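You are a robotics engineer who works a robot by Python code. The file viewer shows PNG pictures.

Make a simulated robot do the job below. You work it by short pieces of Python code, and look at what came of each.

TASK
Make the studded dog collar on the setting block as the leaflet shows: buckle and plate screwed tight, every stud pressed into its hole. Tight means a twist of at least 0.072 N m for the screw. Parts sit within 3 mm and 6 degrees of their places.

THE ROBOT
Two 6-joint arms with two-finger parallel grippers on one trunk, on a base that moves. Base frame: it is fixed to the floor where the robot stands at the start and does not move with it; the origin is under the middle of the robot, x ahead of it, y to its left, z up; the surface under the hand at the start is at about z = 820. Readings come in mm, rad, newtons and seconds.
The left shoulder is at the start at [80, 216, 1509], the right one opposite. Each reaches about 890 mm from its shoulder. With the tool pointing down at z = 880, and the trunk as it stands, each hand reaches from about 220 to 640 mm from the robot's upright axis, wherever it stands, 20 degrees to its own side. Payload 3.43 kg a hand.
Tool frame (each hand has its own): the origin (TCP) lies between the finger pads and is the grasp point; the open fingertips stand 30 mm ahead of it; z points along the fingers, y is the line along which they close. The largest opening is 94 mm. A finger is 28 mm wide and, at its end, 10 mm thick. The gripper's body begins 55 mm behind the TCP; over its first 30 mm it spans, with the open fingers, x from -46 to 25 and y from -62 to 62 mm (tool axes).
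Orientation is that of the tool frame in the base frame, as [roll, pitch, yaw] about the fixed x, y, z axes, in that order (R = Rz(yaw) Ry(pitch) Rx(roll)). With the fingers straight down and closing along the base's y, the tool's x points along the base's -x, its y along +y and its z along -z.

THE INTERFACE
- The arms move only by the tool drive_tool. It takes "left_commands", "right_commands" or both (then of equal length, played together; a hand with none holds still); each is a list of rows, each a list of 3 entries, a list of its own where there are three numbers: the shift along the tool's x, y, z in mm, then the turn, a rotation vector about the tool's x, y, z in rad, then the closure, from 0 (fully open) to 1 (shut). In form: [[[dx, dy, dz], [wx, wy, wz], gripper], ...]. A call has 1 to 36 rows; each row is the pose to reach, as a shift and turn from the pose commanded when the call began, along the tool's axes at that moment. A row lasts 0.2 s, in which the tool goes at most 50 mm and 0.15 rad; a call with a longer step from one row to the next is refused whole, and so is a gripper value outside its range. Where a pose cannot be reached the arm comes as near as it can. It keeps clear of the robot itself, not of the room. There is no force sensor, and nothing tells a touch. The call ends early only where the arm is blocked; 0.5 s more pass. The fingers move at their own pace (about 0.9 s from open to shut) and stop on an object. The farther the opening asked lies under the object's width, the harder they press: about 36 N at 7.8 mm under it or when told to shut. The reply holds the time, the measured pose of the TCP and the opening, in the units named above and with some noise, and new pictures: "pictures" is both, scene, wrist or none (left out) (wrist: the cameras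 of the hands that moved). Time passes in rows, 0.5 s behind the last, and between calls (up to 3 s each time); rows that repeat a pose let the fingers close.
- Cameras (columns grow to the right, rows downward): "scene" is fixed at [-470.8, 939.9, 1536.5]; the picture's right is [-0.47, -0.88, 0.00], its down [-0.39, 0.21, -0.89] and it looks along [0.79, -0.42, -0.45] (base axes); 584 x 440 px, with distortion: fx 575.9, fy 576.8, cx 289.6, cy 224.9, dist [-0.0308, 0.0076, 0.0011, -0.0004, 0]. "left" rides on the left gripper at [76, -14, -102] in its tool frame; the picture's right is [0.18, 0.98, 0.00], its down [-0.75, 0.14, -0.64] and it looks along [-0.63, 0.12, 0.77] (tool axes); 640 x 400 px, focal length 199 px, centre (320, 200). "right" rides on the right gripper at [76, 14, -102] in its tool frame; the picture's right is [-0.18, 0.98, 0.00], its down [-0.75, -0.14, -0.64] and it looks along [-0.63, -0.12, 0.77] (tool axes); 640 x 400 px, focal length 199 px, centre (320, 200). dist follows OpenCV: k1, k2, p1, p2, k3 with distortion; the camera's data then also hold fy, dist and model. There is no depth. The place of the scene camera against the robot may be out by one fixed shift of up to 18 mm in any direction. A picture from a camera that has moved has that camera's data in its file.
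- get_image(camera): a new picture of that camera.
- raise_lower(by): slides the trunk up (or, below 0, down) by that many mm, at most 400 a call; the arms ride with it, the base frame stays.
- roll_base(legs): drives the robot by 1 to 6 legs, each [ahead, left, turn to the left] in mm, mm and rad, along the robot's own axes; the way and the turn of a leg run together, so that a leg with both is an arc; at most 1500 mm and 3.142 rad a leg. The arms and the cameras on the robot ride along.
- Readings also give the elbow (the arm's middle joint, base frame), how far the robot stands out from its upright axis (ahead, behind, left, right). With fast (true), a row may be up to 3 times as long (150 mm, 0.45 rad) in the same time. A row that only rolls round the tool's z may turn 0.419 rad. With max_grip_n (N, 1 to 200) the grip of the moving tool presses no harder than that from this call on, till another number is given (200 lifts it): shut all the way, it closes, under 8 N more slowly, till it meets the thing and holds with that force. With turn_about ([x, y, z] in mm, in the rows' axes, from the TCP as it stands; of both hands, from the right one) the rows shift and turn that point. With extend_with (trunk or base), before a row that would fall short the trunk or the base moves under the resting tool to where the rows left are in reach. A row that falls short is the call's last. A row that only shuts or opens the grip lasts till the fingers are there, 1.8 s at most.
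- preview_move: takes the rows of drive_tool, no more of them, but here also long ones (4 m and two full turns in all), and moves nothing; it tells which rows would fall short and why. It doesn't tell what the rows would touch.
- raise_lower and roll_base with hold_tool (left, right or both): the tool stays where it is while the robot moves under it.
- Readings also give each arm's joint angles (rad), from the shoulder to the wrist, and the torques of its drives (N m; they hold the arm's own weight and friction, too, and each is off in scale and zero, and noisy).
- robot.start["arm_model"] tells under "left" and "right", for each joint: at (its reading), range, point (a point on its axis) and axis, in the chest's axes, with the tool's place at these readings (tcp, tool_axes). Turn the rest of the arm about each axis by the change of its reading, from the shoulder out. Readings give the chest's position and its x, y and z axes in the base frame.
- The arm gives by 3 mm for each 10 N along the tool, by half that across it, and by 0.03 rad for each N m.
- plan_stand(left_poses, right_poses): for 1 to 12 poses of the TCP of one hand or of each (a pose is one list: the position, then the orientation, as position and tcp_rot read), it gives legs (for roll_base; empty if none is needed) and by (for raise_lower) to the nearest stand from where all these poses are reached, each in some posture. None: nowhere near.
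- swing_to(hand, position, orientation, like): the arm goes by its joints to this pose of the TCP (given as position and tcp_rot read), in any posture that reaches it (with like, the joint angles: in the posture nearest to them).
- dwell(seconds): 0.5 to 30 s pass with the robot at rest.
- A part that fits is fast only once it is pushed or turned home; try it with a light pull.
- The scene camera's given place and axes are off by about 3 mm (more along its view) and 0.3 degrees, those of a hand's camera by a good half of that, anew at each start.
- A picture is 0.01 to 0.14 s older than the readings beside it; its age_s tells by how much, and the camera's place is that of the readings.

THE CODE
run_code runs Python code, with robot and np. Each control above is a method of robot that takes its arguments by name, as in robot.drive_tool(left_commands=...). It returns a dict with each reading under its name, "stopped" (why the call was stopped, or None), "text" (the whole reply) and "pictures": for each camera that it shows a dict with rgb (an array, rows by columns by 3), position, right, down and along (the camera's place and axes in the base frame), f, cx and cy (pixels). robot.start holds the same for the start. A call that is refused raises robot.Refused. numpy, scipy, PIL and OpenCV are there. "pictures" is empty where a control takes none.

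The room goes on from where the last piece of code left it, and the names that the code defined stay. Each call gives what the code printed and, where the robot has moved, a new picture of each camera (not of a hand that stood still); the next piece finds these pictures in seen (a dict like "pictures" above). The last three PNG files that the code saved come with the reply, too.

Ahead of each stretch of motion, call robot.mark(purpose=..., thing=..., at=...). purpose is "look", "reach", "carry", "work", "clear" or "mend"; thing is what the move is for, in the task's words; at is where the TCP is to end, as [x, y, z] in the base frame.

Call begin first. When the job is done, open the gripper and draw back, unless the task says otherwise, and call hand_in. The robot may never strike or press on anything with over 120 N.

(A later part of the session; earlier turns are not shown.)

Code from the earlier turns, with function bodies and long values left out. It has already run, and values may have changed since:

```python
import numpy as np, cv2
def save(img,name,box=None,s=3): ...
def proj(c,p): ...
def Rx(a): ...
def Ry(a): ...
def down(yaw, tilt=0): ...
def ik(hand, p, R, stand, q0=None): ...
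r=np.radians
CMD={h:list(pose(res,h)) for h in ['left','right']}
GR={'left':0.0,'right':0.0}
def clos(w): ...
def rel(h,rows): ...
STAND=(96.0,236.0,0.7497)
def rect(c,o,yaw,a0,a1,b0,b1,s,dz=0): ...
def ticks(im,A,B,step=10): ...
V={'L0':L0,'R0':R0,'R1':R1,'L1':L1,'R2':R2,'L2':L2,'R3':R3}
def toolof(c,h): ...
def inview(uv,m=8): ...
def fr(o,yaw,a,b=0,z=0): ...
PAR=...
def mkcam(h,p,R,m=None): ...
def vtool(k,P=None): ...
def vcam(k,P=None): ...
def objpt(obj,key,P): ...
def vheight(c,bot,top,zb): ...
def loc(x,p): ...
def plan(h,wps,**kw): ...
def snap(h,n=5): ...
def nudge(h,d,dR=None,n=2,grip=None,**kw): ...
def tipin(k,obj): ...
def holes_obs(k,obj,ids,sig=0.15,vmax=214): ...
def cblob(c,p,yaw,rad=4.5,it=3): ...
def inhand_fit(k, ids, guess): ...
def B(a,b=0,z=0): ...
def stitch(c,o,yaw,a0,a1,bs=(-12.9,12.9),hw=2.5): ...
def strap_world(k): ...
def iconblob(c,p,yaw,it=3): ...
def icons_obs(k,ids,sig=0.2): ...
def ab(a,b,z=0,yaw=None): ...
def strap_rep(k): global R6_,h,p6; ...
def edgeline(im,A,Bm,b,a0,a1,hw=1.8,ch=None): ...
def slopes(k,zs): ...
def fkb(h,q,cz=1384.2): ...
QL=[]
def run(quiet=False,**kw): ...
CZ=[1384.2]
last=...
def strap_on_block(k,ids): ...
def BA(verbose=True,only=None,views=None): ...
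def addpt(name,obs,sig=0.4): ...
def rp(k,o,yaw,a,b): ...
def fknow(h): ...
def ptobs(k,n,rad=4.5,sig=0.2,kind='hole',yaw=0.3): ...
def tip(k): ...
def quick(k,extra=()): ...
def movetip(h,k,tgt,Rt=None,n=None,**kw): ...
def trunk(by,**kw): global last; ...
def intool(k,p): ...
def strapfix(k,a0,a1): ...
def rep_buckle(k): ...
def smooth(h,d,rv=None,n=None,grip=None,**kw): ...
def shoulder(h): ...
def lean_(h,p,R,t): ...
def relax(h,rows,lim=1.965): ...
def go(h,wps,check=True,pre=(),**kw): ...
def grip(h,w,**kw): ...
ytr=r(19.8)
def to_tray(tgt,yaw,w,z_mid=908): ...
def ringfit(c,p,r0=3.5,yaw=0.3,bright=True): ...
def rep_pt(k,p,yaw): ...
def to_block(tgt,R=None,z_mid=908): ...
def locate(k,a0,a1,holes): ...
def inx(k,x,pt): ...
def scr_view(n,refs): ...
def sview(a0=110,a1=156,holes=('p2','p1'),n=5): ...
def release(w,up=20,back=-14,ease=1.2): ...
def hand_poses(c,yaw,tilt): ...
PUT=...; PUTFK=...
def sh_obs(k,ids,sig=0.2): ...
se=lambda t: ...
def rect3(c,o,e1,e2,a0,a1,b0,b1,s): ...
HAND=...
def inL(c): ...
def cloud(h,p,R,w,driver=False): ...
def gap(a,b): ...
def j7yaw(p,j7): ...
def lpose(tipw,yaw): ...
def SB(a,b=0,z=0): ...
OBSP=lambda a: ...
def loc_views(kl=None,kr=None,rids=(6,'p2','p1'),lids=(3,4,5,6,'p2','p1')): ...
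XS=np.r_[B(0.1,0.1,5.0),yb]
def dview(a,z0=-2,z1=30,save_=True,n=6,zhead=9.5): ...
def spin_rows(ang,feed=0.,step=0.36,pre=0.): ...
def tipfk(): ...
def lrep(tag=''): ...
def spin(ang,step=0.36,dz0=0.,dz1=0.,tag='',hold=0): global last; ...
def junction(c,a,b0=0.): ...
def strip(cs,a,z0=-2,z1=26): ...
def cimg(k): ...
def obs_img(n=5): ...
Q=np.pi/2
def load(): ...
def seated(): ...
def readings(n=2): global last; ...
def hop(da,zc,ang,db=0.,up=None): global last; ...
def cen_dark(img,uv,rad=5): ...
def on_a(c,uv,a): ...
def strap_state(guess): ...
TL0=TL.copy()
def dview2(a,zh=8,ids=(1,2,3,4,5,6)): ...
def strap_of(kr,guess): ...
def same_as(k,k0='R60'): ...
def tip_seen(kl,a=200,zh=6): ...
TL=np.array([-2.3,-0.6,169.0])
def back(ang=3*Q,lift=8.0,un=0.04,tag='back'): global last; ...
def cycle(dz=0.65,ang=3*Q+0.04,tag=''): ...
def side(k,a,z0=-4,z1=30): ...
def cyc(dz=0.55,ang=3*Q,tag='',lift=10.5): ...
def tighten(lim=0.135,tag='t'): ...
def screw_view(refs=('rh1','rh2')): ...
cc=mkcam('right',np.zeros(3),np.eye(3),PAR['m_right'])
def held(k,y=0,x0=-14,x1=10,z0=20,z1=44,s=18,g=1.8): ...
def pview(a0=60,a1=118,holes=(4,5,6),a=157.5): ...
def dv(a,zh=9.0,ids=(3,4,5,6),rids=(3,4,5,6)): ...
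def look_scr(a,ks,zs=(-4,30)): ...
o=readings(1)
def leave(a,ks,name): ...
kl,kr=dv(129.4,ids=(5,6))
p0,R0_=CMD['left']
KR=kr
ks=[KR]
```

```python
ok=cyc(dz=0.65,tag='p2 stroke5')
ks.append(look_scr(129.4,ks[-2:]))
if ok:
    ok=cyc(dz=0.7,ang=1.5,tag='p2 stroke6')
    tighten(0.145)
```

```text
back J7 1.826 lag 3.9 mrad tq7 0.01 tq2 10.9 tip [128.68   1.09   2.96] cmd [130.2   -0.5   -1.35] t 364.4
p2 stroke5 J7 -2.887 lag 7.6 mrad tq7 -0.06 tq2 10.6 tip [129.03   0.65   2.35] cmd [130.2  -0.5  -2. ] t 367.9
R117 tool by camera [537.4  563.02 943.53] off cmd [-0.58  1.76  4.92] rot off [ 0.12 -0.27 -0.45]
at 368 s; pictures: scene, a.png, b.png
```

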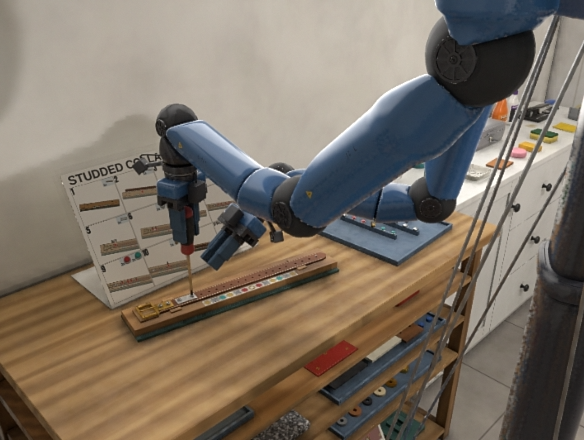

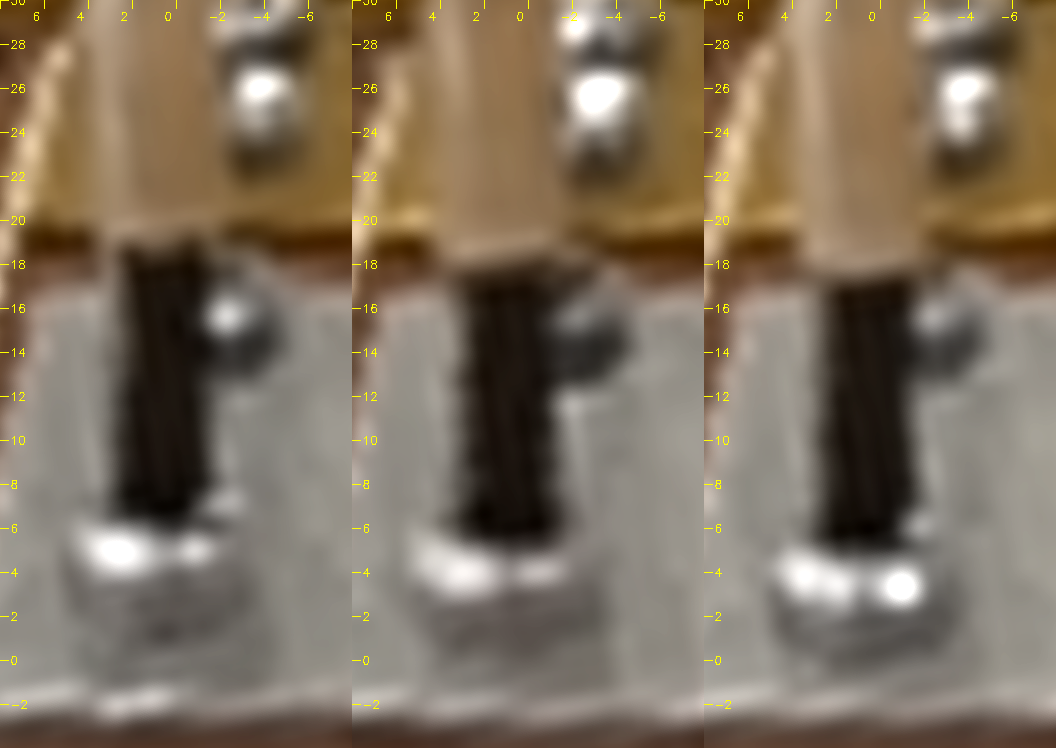

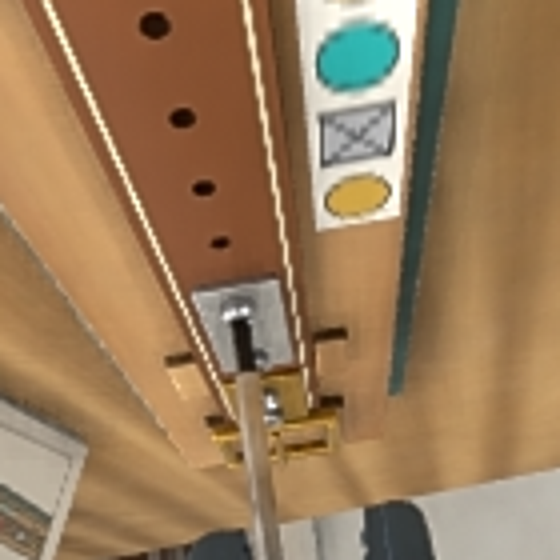

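```python
spin(-0.015,dz1=-3.0,tag='unload')
spin(0,dz0=-7.5,tag='lift'); k_=look_scr(129.4,ks[-2:])
```

```text
unload J7 -2.875 lag 4.6 mrad tq7 0.01 tq2 12.4 tip [128.94   0.04   2.53] cmd [130.2  -0.5   1. ] t 368.6
lift J7 -2.878 lag 1.6 mrad tq7 -0.04 tq2 13.7 tip [128.93  -0.03   8.9 ] cmd [130.2  -0.5   8.5] t 369.3
R118 tool by camera [537.73 563.62 941.25] off cmd [-0.25  2.36  2.63] rot off [ 0.12 -0.12 -0.47]
at 369 s; pictures: scene, left, a.png, b.png
```

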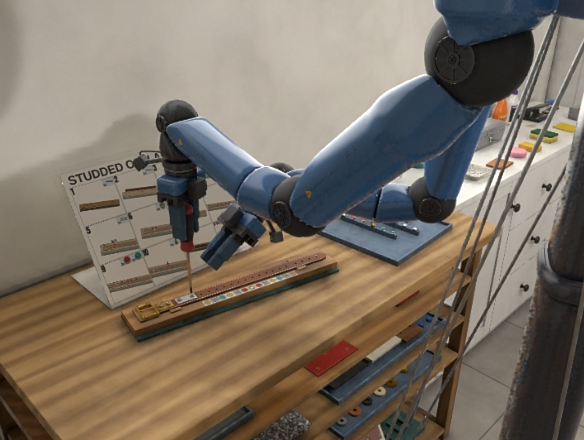

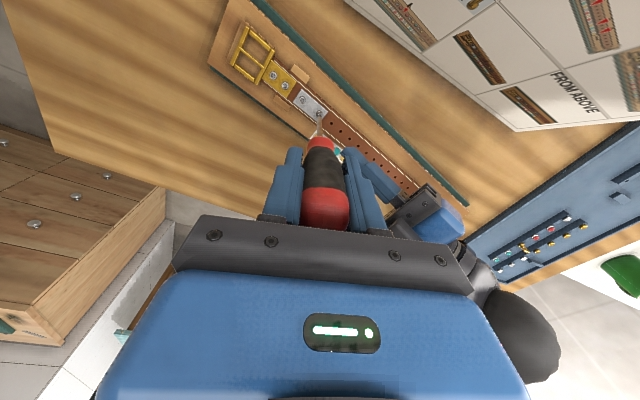

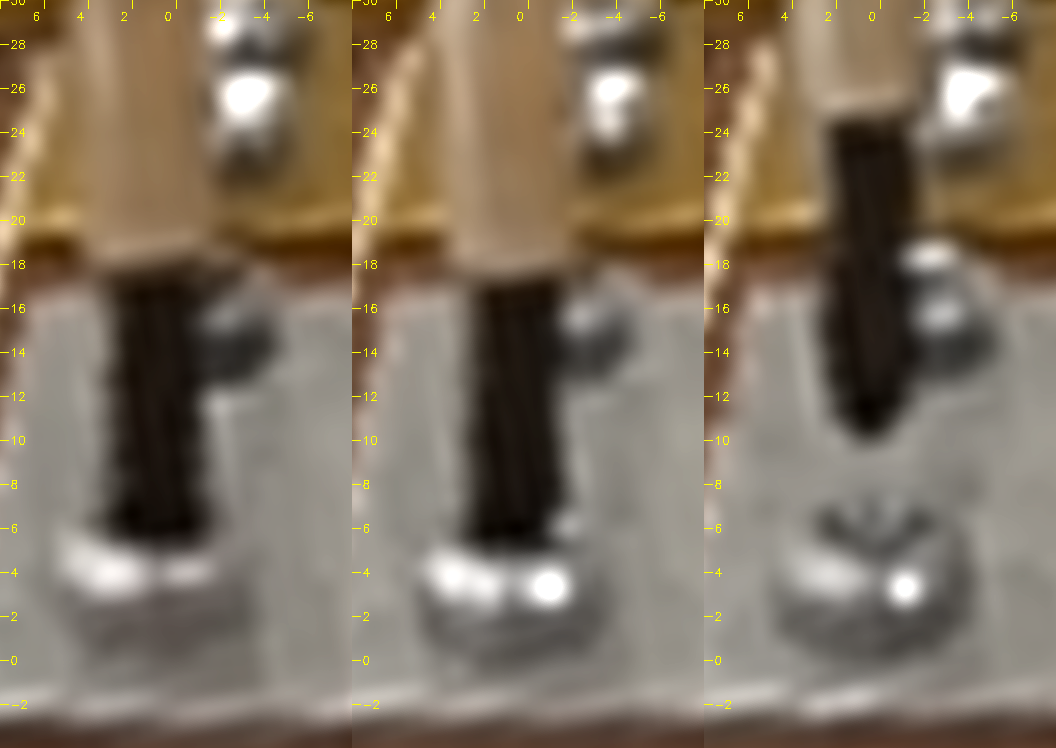

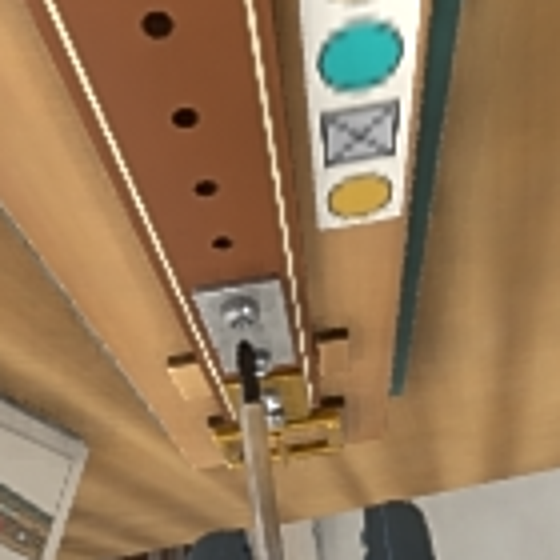

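```python
print(HAND); qh=ik('left',*HAND['L'],STAND+(CZ[0],),np.array([0,0.3,0,1.9,0,-1.2,0.]))[0]; print(qh); print(PUT,PUTFK)
print([(x[0],x[1].round(2)) for x in QL if x[0]=='left'][:5])
```

```text
{'L': [array([ 483.52,  547.86, 1023.97]), array([[-0.71, -0.49,  0.5 ],
       [-0.7 ,  0.39, -0.6 ],
       [ 0.1 , -0.78, -0.62]])], 'R': [array([ 520.08,  502.98, 1005.43]), array([[ 0.49, -0.77, -0.41],
       [-0.59, -0.64,  0.49],
       [-0.64,  0.  , -0.77]])], 'Lfk': (array([ 484.23,  547.55, 1024.93]), array([[-0.71, -0.49,  0.5 ],
       [-0.7 ,  0.39, -0.6 ],
       [ 0.1 , -0.78, -0.62]])), 'Rfk': (array([ 519.57,  505.06, 1010.52]), array([[ 0.49, -0.77, -0.41],
       [-0.58, -0.64,  0.5 ],
       [-0.65, -0.01, -0.76]]))}
[-0.21  0.24  0.    1.66  0.89 -1.66  0.48]
[array([633.26, 136.72, 863.26]), array([[-0.9 , -0.43,  0.06],
       [-0.43,  0.9 ,  0.03],
       [-0.06, -0.  , -1.  ]])] (array([631.64, 139.51, 863.77]), array([[-0.9 , -0.42,  0.06],
       [-0.42,  0.91,  0.03],
       [-0.07,  0.  , -1.  ]]))
[('left', array([-0.07,  0.27,  0.  ,  1.82,  0.94, -1.89,  0.43])), ('left', array([-0.21,  0.24,  0.  ,  1.66,  0.89, -1.66,  0.48])), ('left', array([-0.21,  0.24,  0.  ,  1.67,  0.89, -1.66,  0.49])), ('left', array([-0.31,  0.73,  0.  ,  1.16, -0.  , -1.88,  2.85])), ('left', array([-0.3 ,  0.72,  0.  ,  1.14, -0.  , -1.86,  2.84]))]
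at 369 s; pictures: none, as the robot has not moved
```

```python
spin(-3*Q,step=0.415,dz1=10.5,tag='back')
if tipfk()[2]<3.9:
    spin(1.5,dz0=0.7,step=0.38,tag='p2 stroke6')
    tighten(0.145)
    o=readings(1)
```

```text
back J7 1.843 lag 5.9 mrad tq7 0.00 tq2 10.6 tip [129.45   0.6    1.91] cmd [130.2  -0.5  -2. ] t 372.7
p2 stroke6 J7 0.346 lag 12.9 mrad tq7 -0.15 tq2 10.6 tip [129.88   0.11   1.84] cmd [130.2  -0.5  -2.7] t 374.3
(0.15, np.float64(12.880969987841107))
[(-0.17, 0.344)]
at 375 s; pictures: scene, left
```

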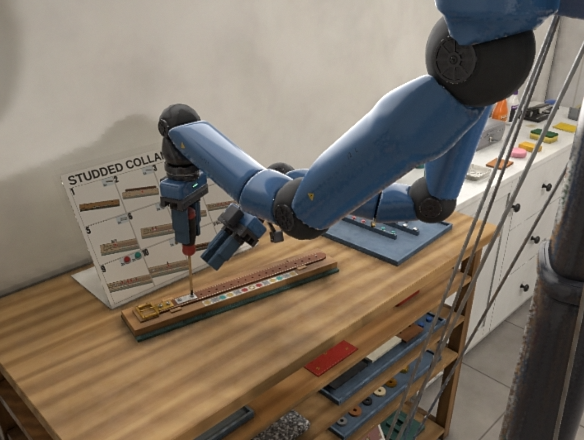

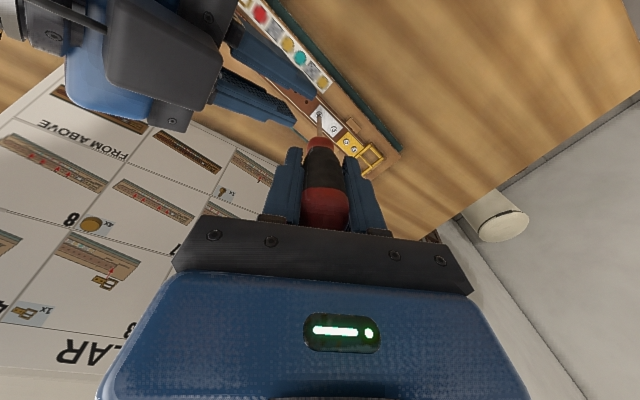

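```python
k_=leave(129.4,ks[-2:],'second plate screw')
```

```text
unload J7 0.387 lag 3.7 mrad tq7 -0.02 tq2 11.2 tip [130.13   0.37   2.85] cmd [130.2  -0.5  -0.7] t 375.5
lift J7 0.387 lag 3.7 mrad tq7 -0.02 tq2 13.1 tip [128.55   1.76   7.84] cmd [130.2  -0.5   6.8] t 376.3
R119 tool by camera [537.03 562.51 942.82] off cmd [-0.96  1.25  4.2 ] rot off [ 0.11 -0.12 -0.38]
at 376 s; pictures: scene, left, a.png, b.png
```

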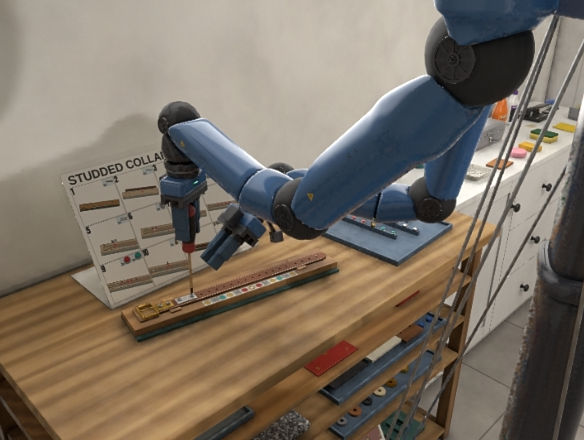

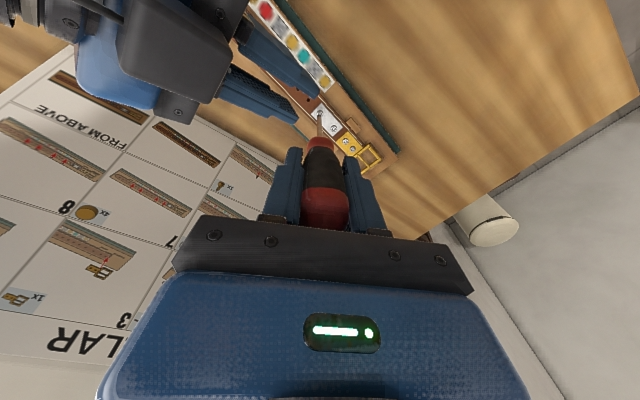

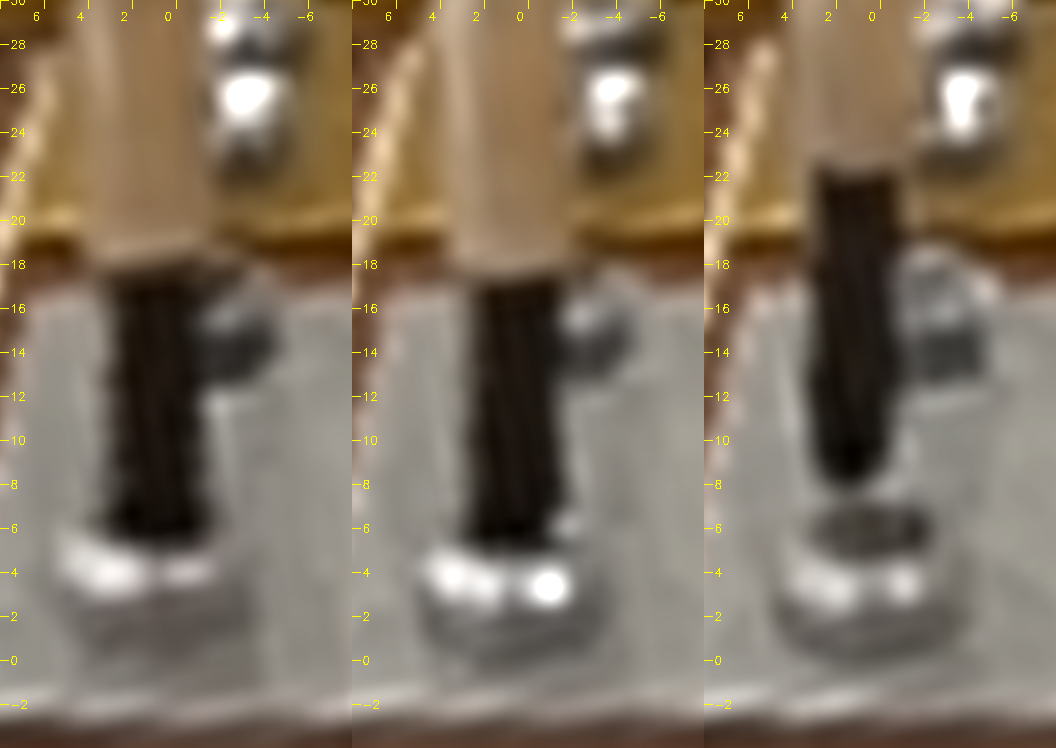

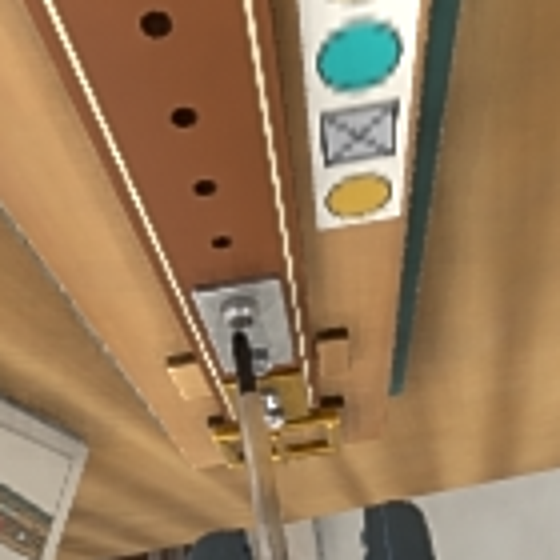

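```python
pLh,RLh=HAND['L']; pRh,RRh=HAND['R']
pL,RL=CMD['left']
preR=pRh-RRh[:,2]*50
rowsR=relax('right',plan('right',[((560,490,985),None,clos(50)),(preR,RRh,None)]))
rowsL=relax('left',plan('left',[(pL+[0,0,14],None,None),(pLh-RLh[:,2]*18+[0,8,0],RLh,None),(pLh,RLh,None)],blend=15))
def sync(a,b,da=0,db=0,ha='left',hb='right'):
    a=[(CMD[ha][0],CMD[ha][1],GR[ha])]*da+list(a); b=[(CMD[hb][0],CMD[hb][1],GR[hb])]*db+list(b)
    n=max(len(a),len(b)); return a+[a[-1]]*(n-len(a)),b+[b[-1]]*(n-len(b))
rl,rr_=sync(rowsL,rowsR,1,0)
print(len(rowsL),len(rowsR),robot.preview_move(left_commands=rel('left',rl),right_commands=rel('right',rr_))['text'])
print([round(gap(cloud('left',a[0],a[1],30,True),cloud('right',b[0],b[1],50))) for a,b in zip(rl,rr_)])
print([np.round(loc(XS,p+R@TL),0).tolist() for p,R,g in rowsL])
print([round(gap(cloud('left',pLh,RLh,30,False),cloud('right',pRh-RRh[:,2]*d,RRh,50))) for d in (50,40,30,20,10,0)])
print([round(gap(cloud('left',pLh,RLh,30,False),cloud('right',pRh-RRh[:,2]*d,RRh,36))) for d in (50,40,30,20,10,0)])
print([(k_,V[k_].get('open')) for k_ in ('R41','R42','R43','R44','R45','R46')])
```

```text
lean [0, 0, 0, 0, 0, 0, 0, 1, 2]
10 9 every row is in reach
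[35, 50, 65, 65, 56, 49, 42, 38, 36, 27, 18]
[[129.0, -0.0, 16.0], [113.0, 1.0, 21.0], [88.0, 2.0, 23.0], [64.0, 4.0, 29.0], [40.0, 6.0, 36.0], [18.0, 7.0, 46.0], [-3.0, 7.0, 59.0], [-22.0, 7.0, 73.0], [-41.0, 11.0, 74.0], [-49.0, 14.0, 69.0]]
[18, 13, 14, 14, 14, 13]
[17, 12, 13, 12, 12, 12]
[('R41', 40.2), ('R42', 36.0), ('R43', 26.4), ('R44', 26.4), ('R45', 26.4), ('R46', 26.4)]
at 376 s; pictures: scene
```

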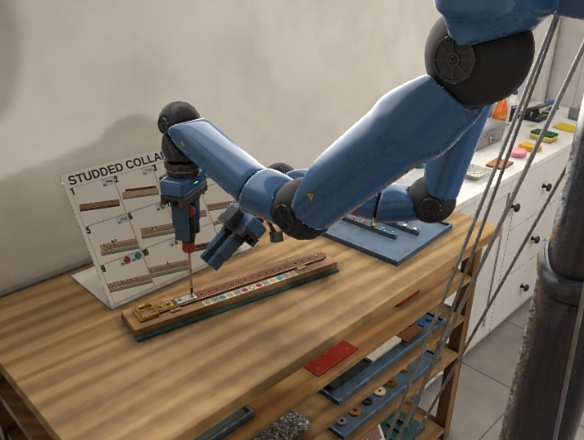

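```python
robot.mark(purpose='carry',thing='screwdriver',at=[float(x) for x in pLh])
run(left=rl,right=rr_)
kr=snap('right'); pl_,Rl_=fknow('left'); pr_,Rr_=fknow('right')
axd=TL/np.linalg.norm(TL); neck=pl_+Rl_@(axd*49.5); print('neck in right tool (fk)',Rr_.T@(neck-pr_),'axis',Rr_.T@Rl_@axd)
print('before',HAND['Rfk'][1].T@(HAND['Lfk'][0]+HAND['Lfk'][1]@(TL0/169*49.5)-HAND['Rfk'][0]))
c=dict(cc); c['rgb']=V[kr]['rgb']; zz=(Rr_.T@(neck-pr_))[2]
save(ticks(*rect3(c,[0,0,zz],np.array([0,-1.,0]),np.array([1.,0,0]),-50,50,-50,130,5)[:3],10),'a.png',s=1)
```

```text
left fk [ 483.84  546.26 1024.36] -cmd [ 0.32 -1.6   0.39] read-fk [ 1.86 -0.56 -1.36] rot [0.21 0.25 0.37] dq [-5.5 -2.8  0.   8.  -8.1  2.9 11.6] open 29.6 tq [-1.72, 9.25, 0.34, 6.11, 1.14, 0.21, 0.11] cz 1423.8 t 378.9
right fk [ 538.87  479.25 1047.38] -cmd [-1.87  0.88  3.65] read-fk [ 1.73  0.75 -1.48] rot [ 0.34  0.31 -0.25] dq [-1.5 -0.9  0.  10.   9.4 -0.6 14.4] open 50.2 tq [-0.58, 16.93, 1.48, 6.94, 0.78, 0.65, -0.01] cz 1423.8 t 378.9
R120 tool by camera [ 539.94  479.63 1047.2 ] off cmd [-0.8   1.27  3.47] rot off [ 0.34  0.23 -0.3 ]
neck in right tool (fk) [-0.81  0.44 72.14] axis [ 1.    0.   -0.04]
before [-1.94 -0.56 24.12]
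at 379 s; pictures: scene, right, left, a.png
```

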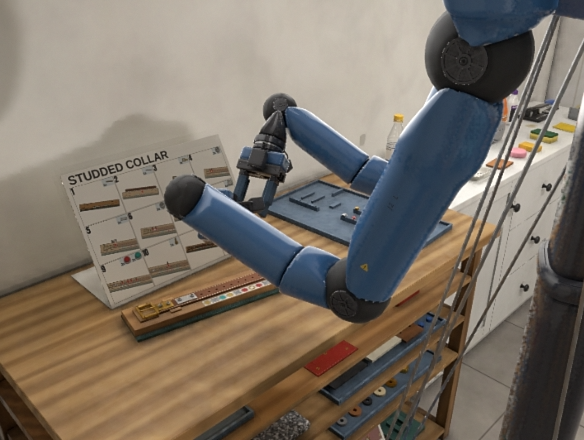

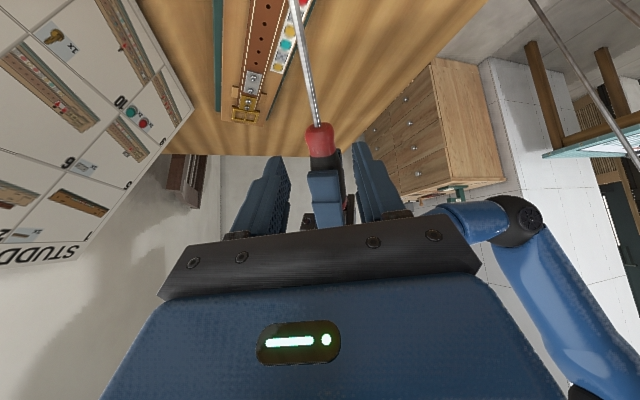

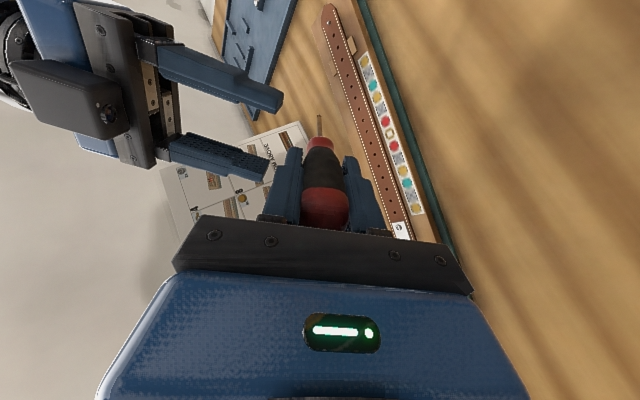

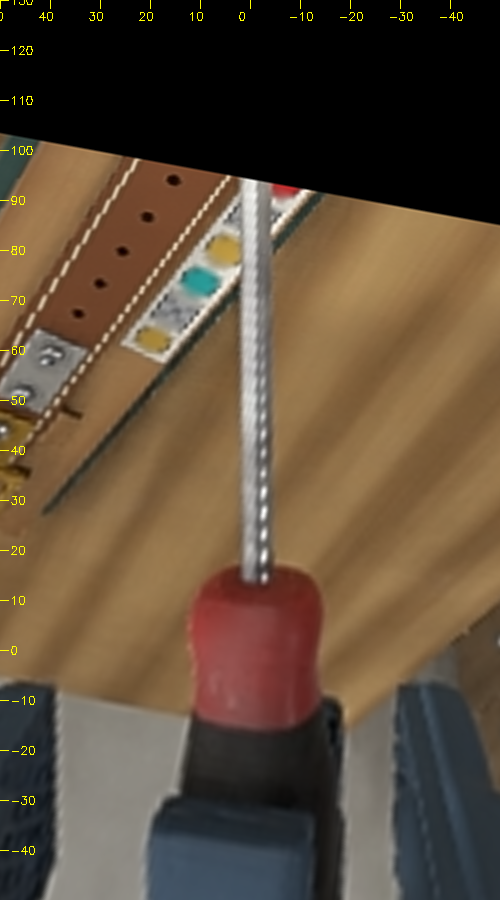

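```python
p0,R0_=CMD['right']; d=R0_@np.array([1.0,1.0,49.6])
robot.mark(purpose='reach',thing='screwdriver',at=[float(x) for x in p0+d])
smooth('right',d,n=5,grip=clos(38))
pl_,Rl_=fknow('left'); pr_,Rr_=fknow('right'); neck=pl_+Rl_@(axd*49.5); print('neck in right tool (fk)',Rr_.T@(neck-pr_),'axis',Rr_.T@Rl_@axd)
kr=snap('right'); c=dict(cc); c['rgb']=V[kr]['rgb']; c2=dict(cc); c2['rgb']=V['R45']['rgb']
save(np.hstack([ticks(*rect3(c_,[0,0,21.9],np.array([0,-1.,0]),np.array([1.,0,0]),-40,40,-50,100,6)[:3],10) for c_ in (c,c2)]),'a.png',s=1)
```

```text
right fk [ 519.42  503.63 1008.51] -cmd [-1.43  0.81  3.1 ] read-fk [ 0.98  1.37 -1.81] rot [ 0.44 -0.23 -0.22] dq [-2.8 -4.1  0.  13.7  2.   3.7  6.7] open 38.0 tq [-0.82, 17.11, 1.56, 7.48, 0.72, 0.5, -0.05] cz 1423.8 t 380.9
neck in right tool (fk) [-2.77 -0.18 21.16] axis [ 1.    0.01 -0.04]
R121 tool by camera [ 520.63  504.34 1007.94] off cmd [-0.22  1.52  2.53] rot off [ 0.39 -0.31 -0.2 ]
at 381 s; pictures: scene, right, a.png
```

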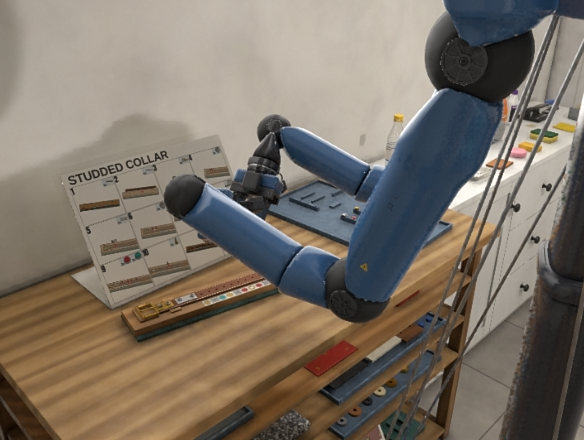

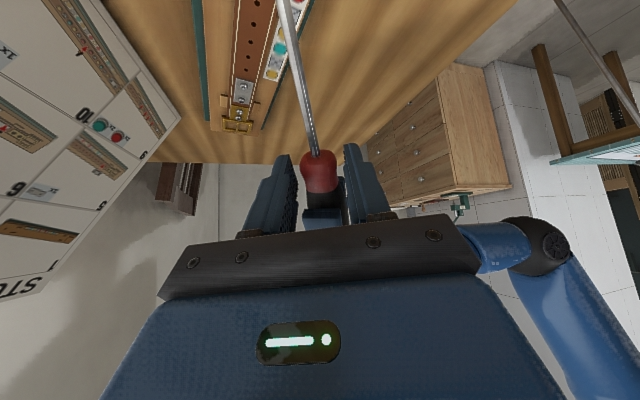

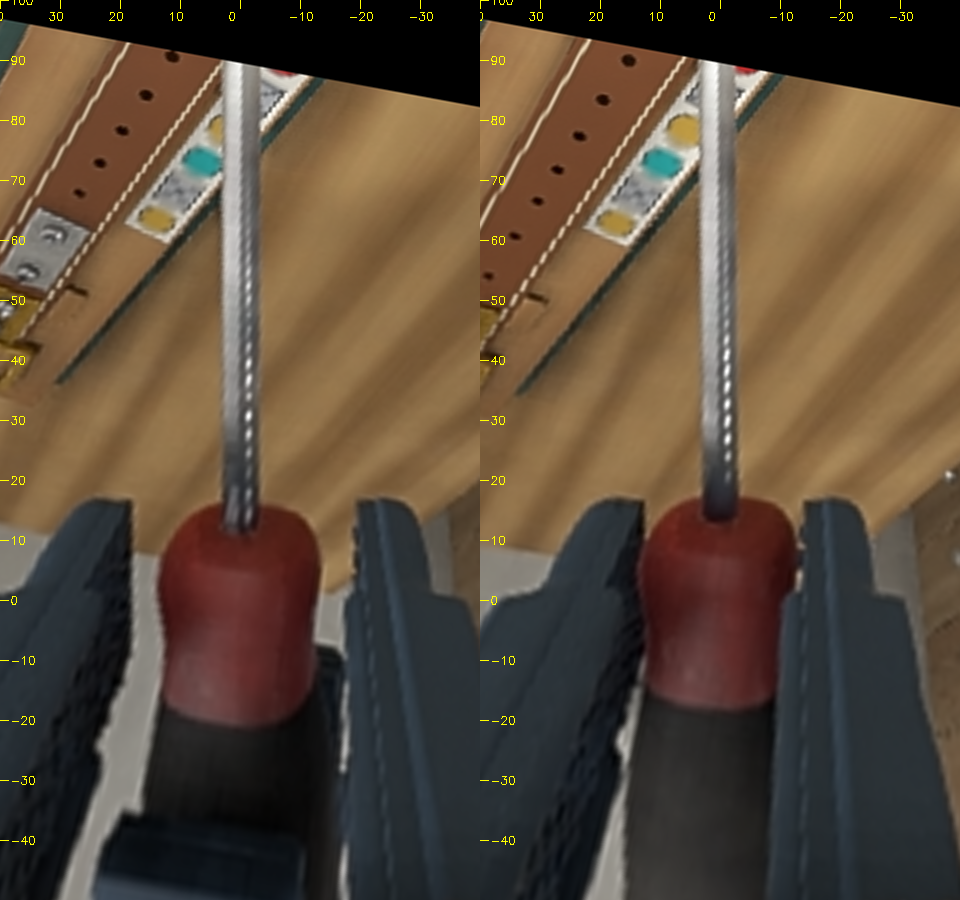

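```python
grip('right',0,max_grip_n=200)
if 24<last['right_opening']<28:
    pL,RL=CMD['left']
    robot.mark(purpose='clear',thing='screwdriver',at=[405.,680.,1085.])
    grip('left',50,quiet=True)
    go('left',[(pL-RL[:,2]*85,None,None),((405,680,1085),None,None)],v=170,blend=15)
    kr=snap('right'); c=dict(cc); c['rgb']=V[kr]['rgb']
    save(np.hstack([ticks(*rect3(c_,[0,0,21.9],np.array([0,-1.,0]),np.array([1.,0,0]),-40,40,-50,100,6)[:3],10) for c_ in (c,c2)]),'a.png',s=1)
```

```text
right fk [ 520.05  504.19 1009.33] -cmd [-0.8   1.36  3.92] read-fk [ 0.45  0.91 -2.83] rot [ 0.52 -0.31 -0.22] dq [-2.8 -2.1  0.  13.7  2.   3.7  6.7] open 26.6 tq [-0.24, 17.13, 1.63, 6.9, 0.64, 0.88, -0.09] cz 1423.8 t 381.4
lean [0, 0, 0, 0, 0, 1, 2, 3]
left fk [ 406.21  677.11 1084.91] -cmd [ 1.21 -2.89 -0.09] read-fk [ 0.79  0.99 -1.41] rot [-0.13  0.17  0.17] dq [-6.2 -3.9  0.   5.8 -1.4  3.7  9.5] open 49.8 tq [-1.44, 9.34, 0.18, 5.46, 0.83, 0.16, 0.0] cz 1423.8 t 384.3
R122 tool by camera [ 520.15  504.33 1006.54] off cmd [-0.7   1.51  1.13] rot off [ 0.48 -0.3  -0.33]
at 384 s; pictures: scene, right, left, a.png
```

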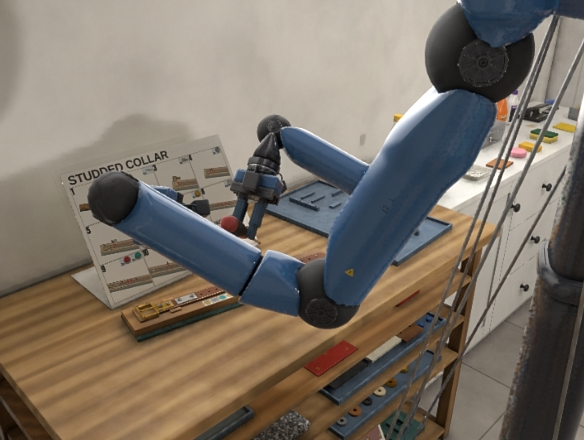

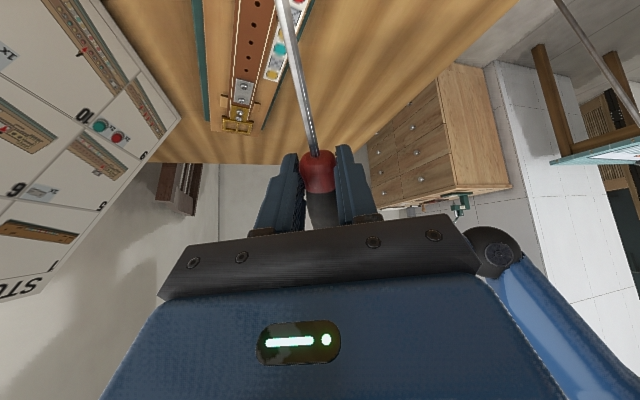

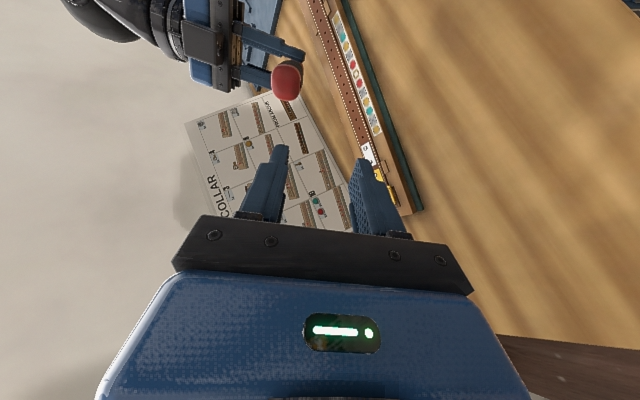

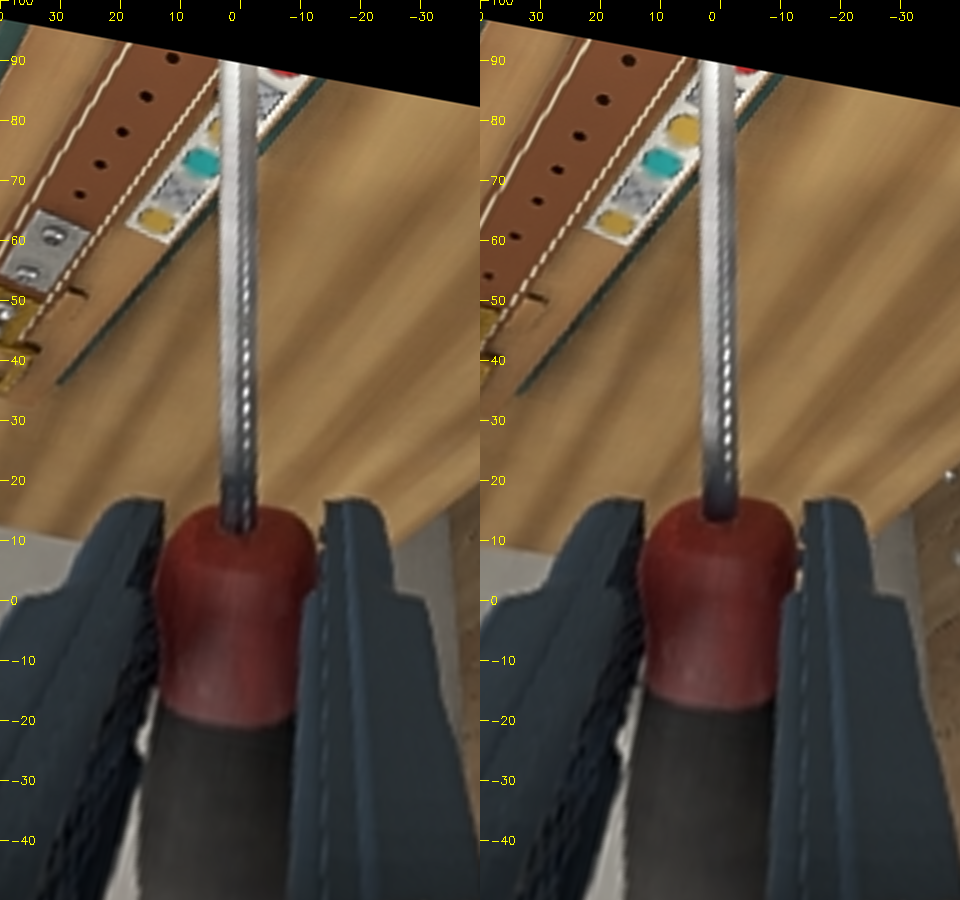

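```python
print(HAND['Rfk'][1].T@HAND['Lfk'][1]@(TL0/169))
robot.mark(purpose='carry',thing='screwdriver',at=[float(x) for x in PUT[0]])
Rput=PUT[1]@Ry(-0.015)
print((Rput@np.array([1,0,-0.04]))[2],(PUT[1]@(HAND['Rfk'][1].T@HAND['Lfk'][1]@(TL0/169)))[2])
wps=[((585,380,965),down(r(80),r(18)),None),((628,185,915),down(r(32),r(4)),None),(PUT[0]+[0,0,28],Rput,None),(PUT[0]+[0,0,6],Rput,None)]
rows=relax('right',plan('right',wps))
print([np.round(p+R@np.array([118,0,17]),0).tolist() for p,R,g in rows])
print([np.round(p+R@np.array([-85,0,25]),0).tolist() for p,R,g in rows])
```

```text
[ 1.   -0.01 -0.01]
-0.03877173572192266 -0.05018092574311991
[[575.0, 438.0, 915.0], [576.0, 418.0, 914.0], [577.0, 392.0, 913.0], [577.0, 367.0, 913.0], [575.0, 344.0, 912.0], [573.0, 322.0, 912.0], [571.0, 302.0, 912.0], [568.0, 283.0, 912.0], [562.0, 260.0, 910.0], [555.0, 234.0, 907.0], [548.0, 209.0, 904.0], [542.0, 187.0, 900.0], [537.0, 165.0, 897.0], [532.0, 146.0, 894.0], [530.0, 127.0, 890.0], [528.0, 101.0, 875.0], [528.0, 87.0, 854.0], [528.0, 87.0, 843.0]]
[[472.0, 562.0, 1039.0], [484.0, 555.0, 1032.0], [500.0, 545.0, 1023.0], [518.0, 534.0, 1013.0], [536.0, 521.0, 1003.0], [554.0, 508.0, 992.0], [573.0, 492.0, 982.0], [592.0, 475.0, 972.0], [609.0, 451.0, 962.0], [626.0, 419.0, 951.0], [642.0, 385.0, 941.0], [658.0, 351.0, 930.0], [672.0, 315.0, 920.0], [686.0, 278.0, 909.0], [698.0, 240.0, 898.0], [708.0, 197.0, 882.0], [712.0, 174.0, 862.0], [712.0, 174.0, 851.0]]
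at 384 s; pictures: none, as the robot has not moved
```

```python
Rput=PUT[1]@Ry(-0.026)
wps=[((585,380,965),down(r(80),r(18)),None),((628,185,915),down(r(32),r(4)),None),(PUT[0]+[0,0,26],Rput,None),(PUT[0]+[0,0,3],Rput,None)]
go('right',wps)
k=snap('right'); print(fknow('right')[0]-PUTFK[0]); save(np.hstack([V[k]['rgb'],V['R43']['rgb']]),'a.png',s=1.3)
```

```text
right fk [632.24 138.66 866.74] -cmd [-1.02  1.94  0.48] read-fk [-0.04 -0.86 -1.84] rot [ 0.4  -0.05 -0.06] dq [-1.7 -3.3  0.   4.5  6.7 -0.3  3.7] open 26.6 tq [-1.12, 11.04, 1.32, 8.33, -0.02, 0.44, -0.08] cz 1423.8 t 388.2
R123 tool by camera [631.11 138.78 865.91] off cmd [-2.14  2.06 -0.35] rot off [ 0.33  0.04 -0.07]
[ 0.6  -0.85  2.97]
at 388 s; pictures: scene, right, a.png
```

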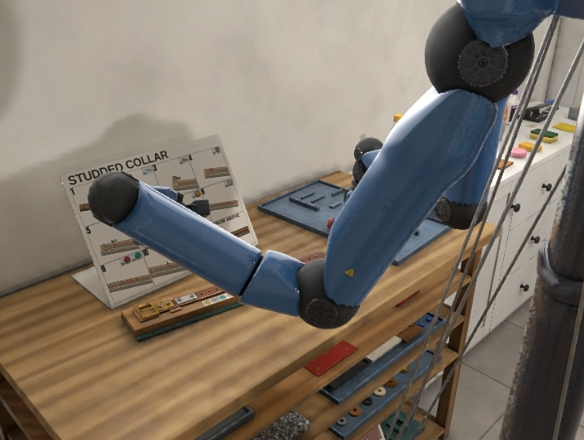

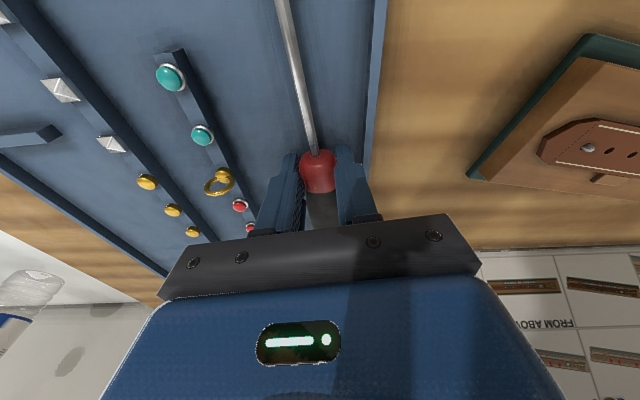

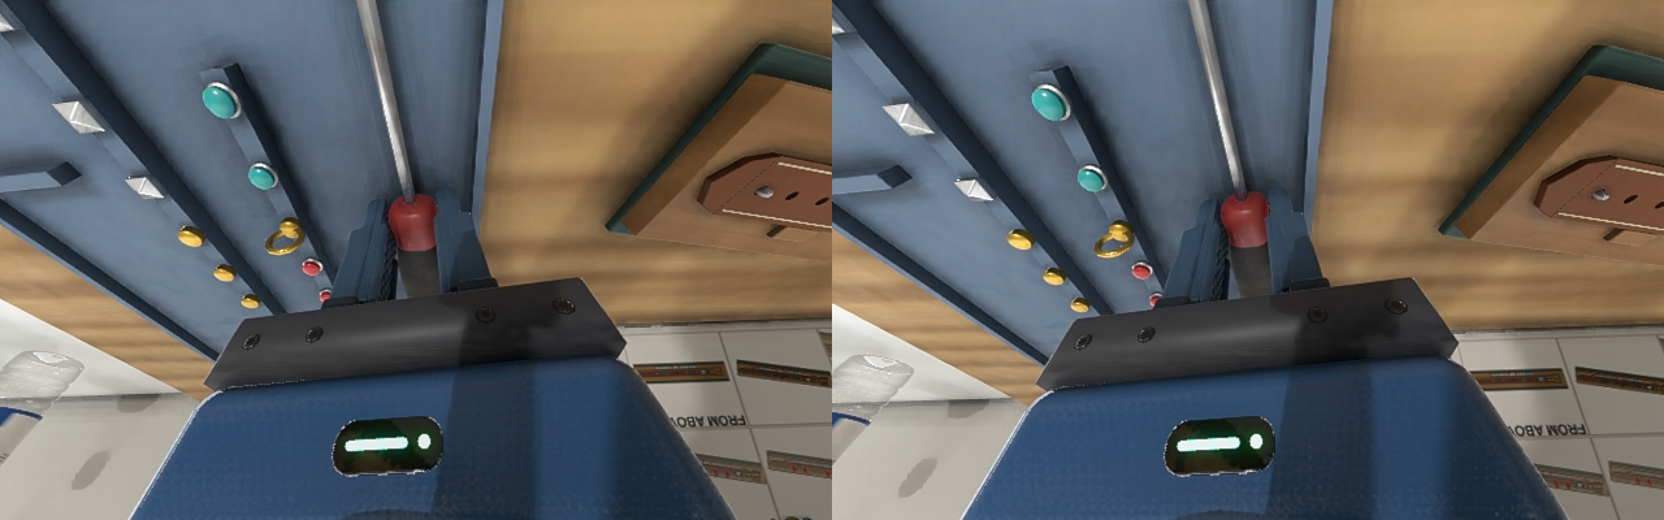

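```python
smooth('right',[0,0,-5.2],n=2)
print(fknow('right')[0]-PUTFK[0])
```

```text
right fk [632.35 138.67 861.95] -cmd [-0.91  1.95  0.89] read-fk [-0.05  0.83 -2.25] rot [ 0.4  -0.05 -0.09] dq [-1.7 -3.   0.   5.5  6.7 -1.5  4.3] open 26.6 tq [-1.12, 11.73, 1.81, 8.12, -0.04, 0.43, -0.11] cz 1423.8 t 388.9
[ 0.71 -0.84 -1.82]
at 389 s; pictures: scene, right
```

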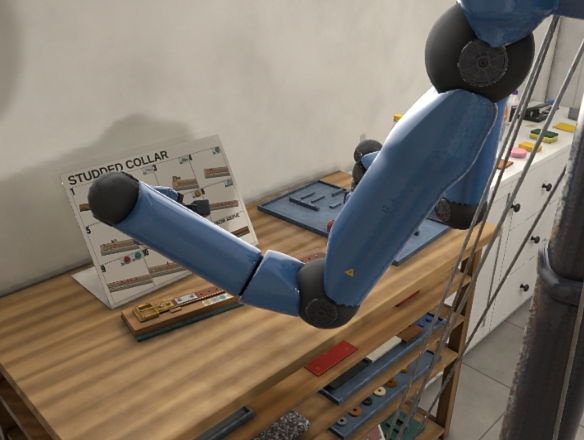

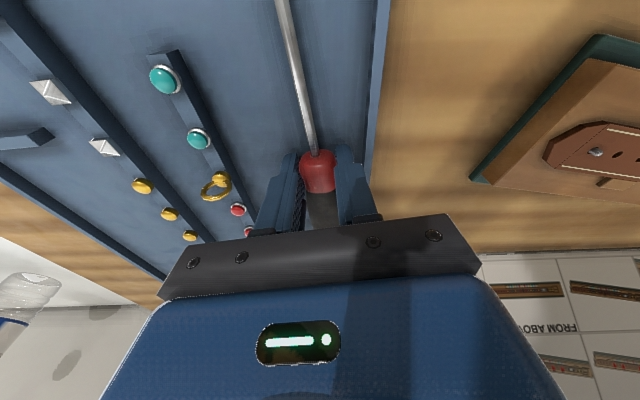

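```python
k=snap('right')
smooth('right',[0,0,-1.4],n=1)
robot.mark(purpose='clear',thing='screwdriver',at=[float(x) for x in CMD['right'][0]+[0,0,35]])
grip('right',38)
k=snap('right'); save(np.hstack([V[k]['rgb'],V['R42']['rgb']]),'a.png',s=1.3)
```

```text
R124 tool by camera [630.25 138.34 859.32] off cmd [-3.    1.62 -1.74] rot off [ 0.28 -0.05 -0.05]
right fk [631.62 139.34 861.32] -cmd [-1.64  2.62  1.66] read-fk [ 0.58 -0.14 -1.92] rot [ 0.41 -0.04 -0.1 ] dq [-3.7 -5.   0.   9.8  6.7 -3.9  6.5] open 26.6 tq [-0.92, 10.58, 1.23, 8.2, -0.02, 0.33, -0.04] cz 1423.8 t 389.5
right fk [631.83 138.68 861.66] -cmd [-1.43  1.96  2.  ] read-fk [-0.73  0.22 -0.66] rot [ 0.39 -0.11  0.01] dq [-1.7 -5.   0.  10.8  6.7 -3.9  2.5] open 37.8 tq [-0.73, 11.57, 1.78, 7.61, -0.02, 0.48, -0.08] cz 1423.8 t 390.6
R125 tool by camera [630.89 139.75 859.58] off cmd [-2.37  3.03 -0.08] rot off [ 0.3   0.05 -0.06]
at 391 s; pictures: scene, right, a.png
```

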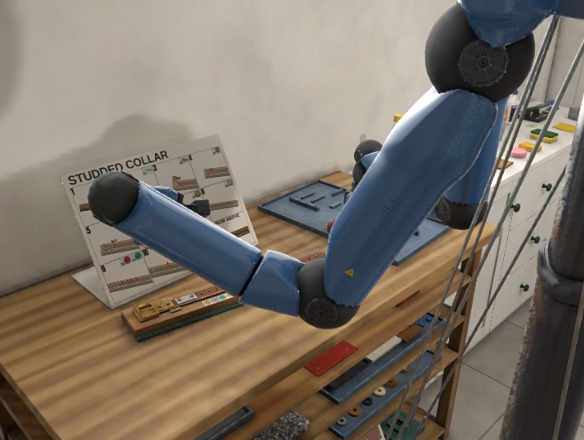

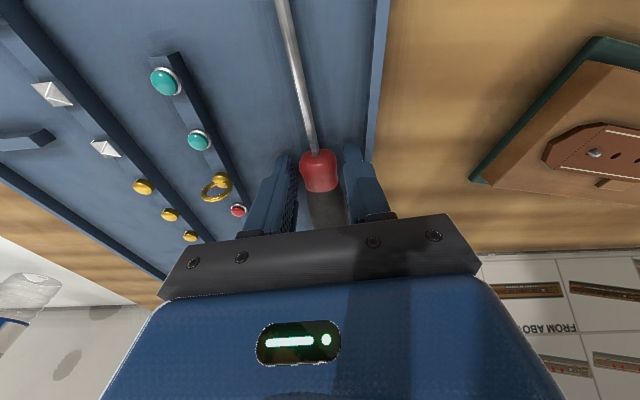

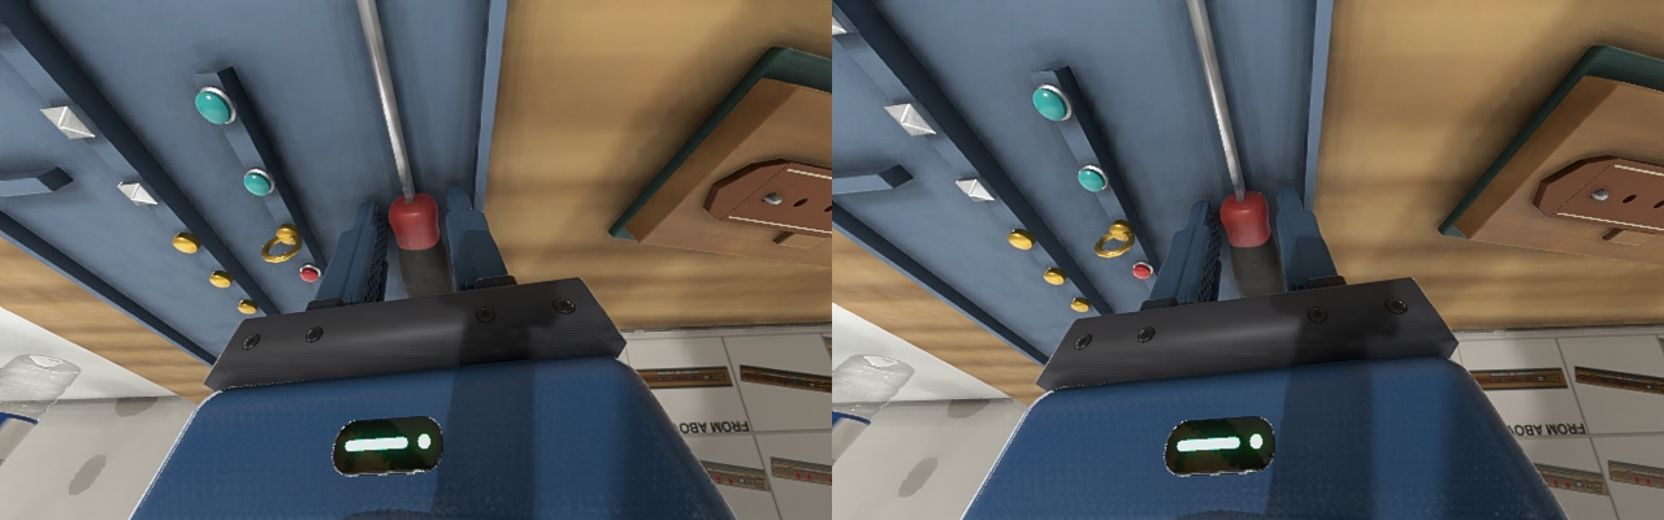

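```python
G0={'P1':(587,-16),'P2':(618,-6),'P3':(648,5),'G1':(678,17),'G2':(709,27),'G3':(739,38),'G4':(769,49),'T1':(595,51),'T2':(625,62),'RG':(656,73),'R1':(686,84),'R2':(716,94),'P4':(746,105)}
mid=np.array([680,50,840.])
for k_ in V:
    c=vcam(k_); n=0; ds=[]
    for s,p in G0.items():
        P=np.r_[p,842]; uv=proj(c,P)
        if (P-c['position'])@c['along']>0 and inview(uv,10) and uv[1]<235 and np.linalg.norm(P-c['position'])<330: n+=1; ds.append(s)
    if n: print(k_,loc(np.r_[mid,ytr],c['position']).round(),ds,'v_'+k_ in PAR)
ims=[ticks(*rect(vcam(k_),mid,ytr,-130,120,-60,60,5)[:3],10) for k_ in ('R4','R44')]
save((np.vstack(ims)*1.2).clip(0,255),'a.png',s=1)
```

```text
R4 [  9.  89. 180.] ['G2', 'G3', 'G4', 'R2', 'P4'] True
R5 [  2.  84. 129.] ['G2', 'G3', 'G4', 'R1', 'R2', 'P4'] True
R6 [  3.  86. 131.] ['G2', 'G3', 'G4', 'R1', 'R2', 'P4'] True
R7 [  2.  87. 175.] ['G2', 'G3', 'G4', 'R1', 'R2', 'P4'] True
R23 [ 98. -49. 148.] ['G4'] True
R24 [101. -49. 133.] ['G4'] True
R25 [101. -49. 133.] ['G4'] False
R26 [102. -49. 153.] ['G4'] False
R41 [ -99. -107.  154.] ['P1', 'P2', 'P3', 'G1', 'G2', 'G3', 'G4', 'T1', 'T2', 'RG', 'R1', 'R2', 'P4'] False
R42 [-100. -107.  120.] ['P2', 'P3', 'G1', 'G2', 'T1', 'T2', 'RG', 'R1', 'R2'] False
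R43 [ -99. -107.  119.] ['P2', 'P3', 'G1', 'G2', 'T1', 'T2', 'RG', 'R1', 'R2'] False
R44 [ -99. -107.  162.] ['P1', 'P2', 'P3', 'G1', 'G2', 'G3', 'G4', 'T1', 'T2', 'RG', 'R1', 'R2', 'P4'] False
R78 [ 75.  15. 137.] ['G4', 'P4'] True
R79 [ 74.  14. 128.] ['G4', 'P4'] True
R80 [ 74.  12. 152.] ['G4', 'P4'] False
R123 [-101. -106.  122.] ['P2', 'P3', 'G1', 'G2', 'G3', 'T1', 'T2', 'RG', 'R1', 'R2'] False
R124 [-102. -106.  115.] ['P2', 'P3', 'G1', 'G2', 'T1', 'T2', 'RG', 'R1', 'R2'] False
R125 [-101. -107.  116.] ['P2', 'P3', 'G1', 'G2', 'T1', 'T2', 'RG', 'R1', 'R2'] False
at 391 s; pictures: a.png
```

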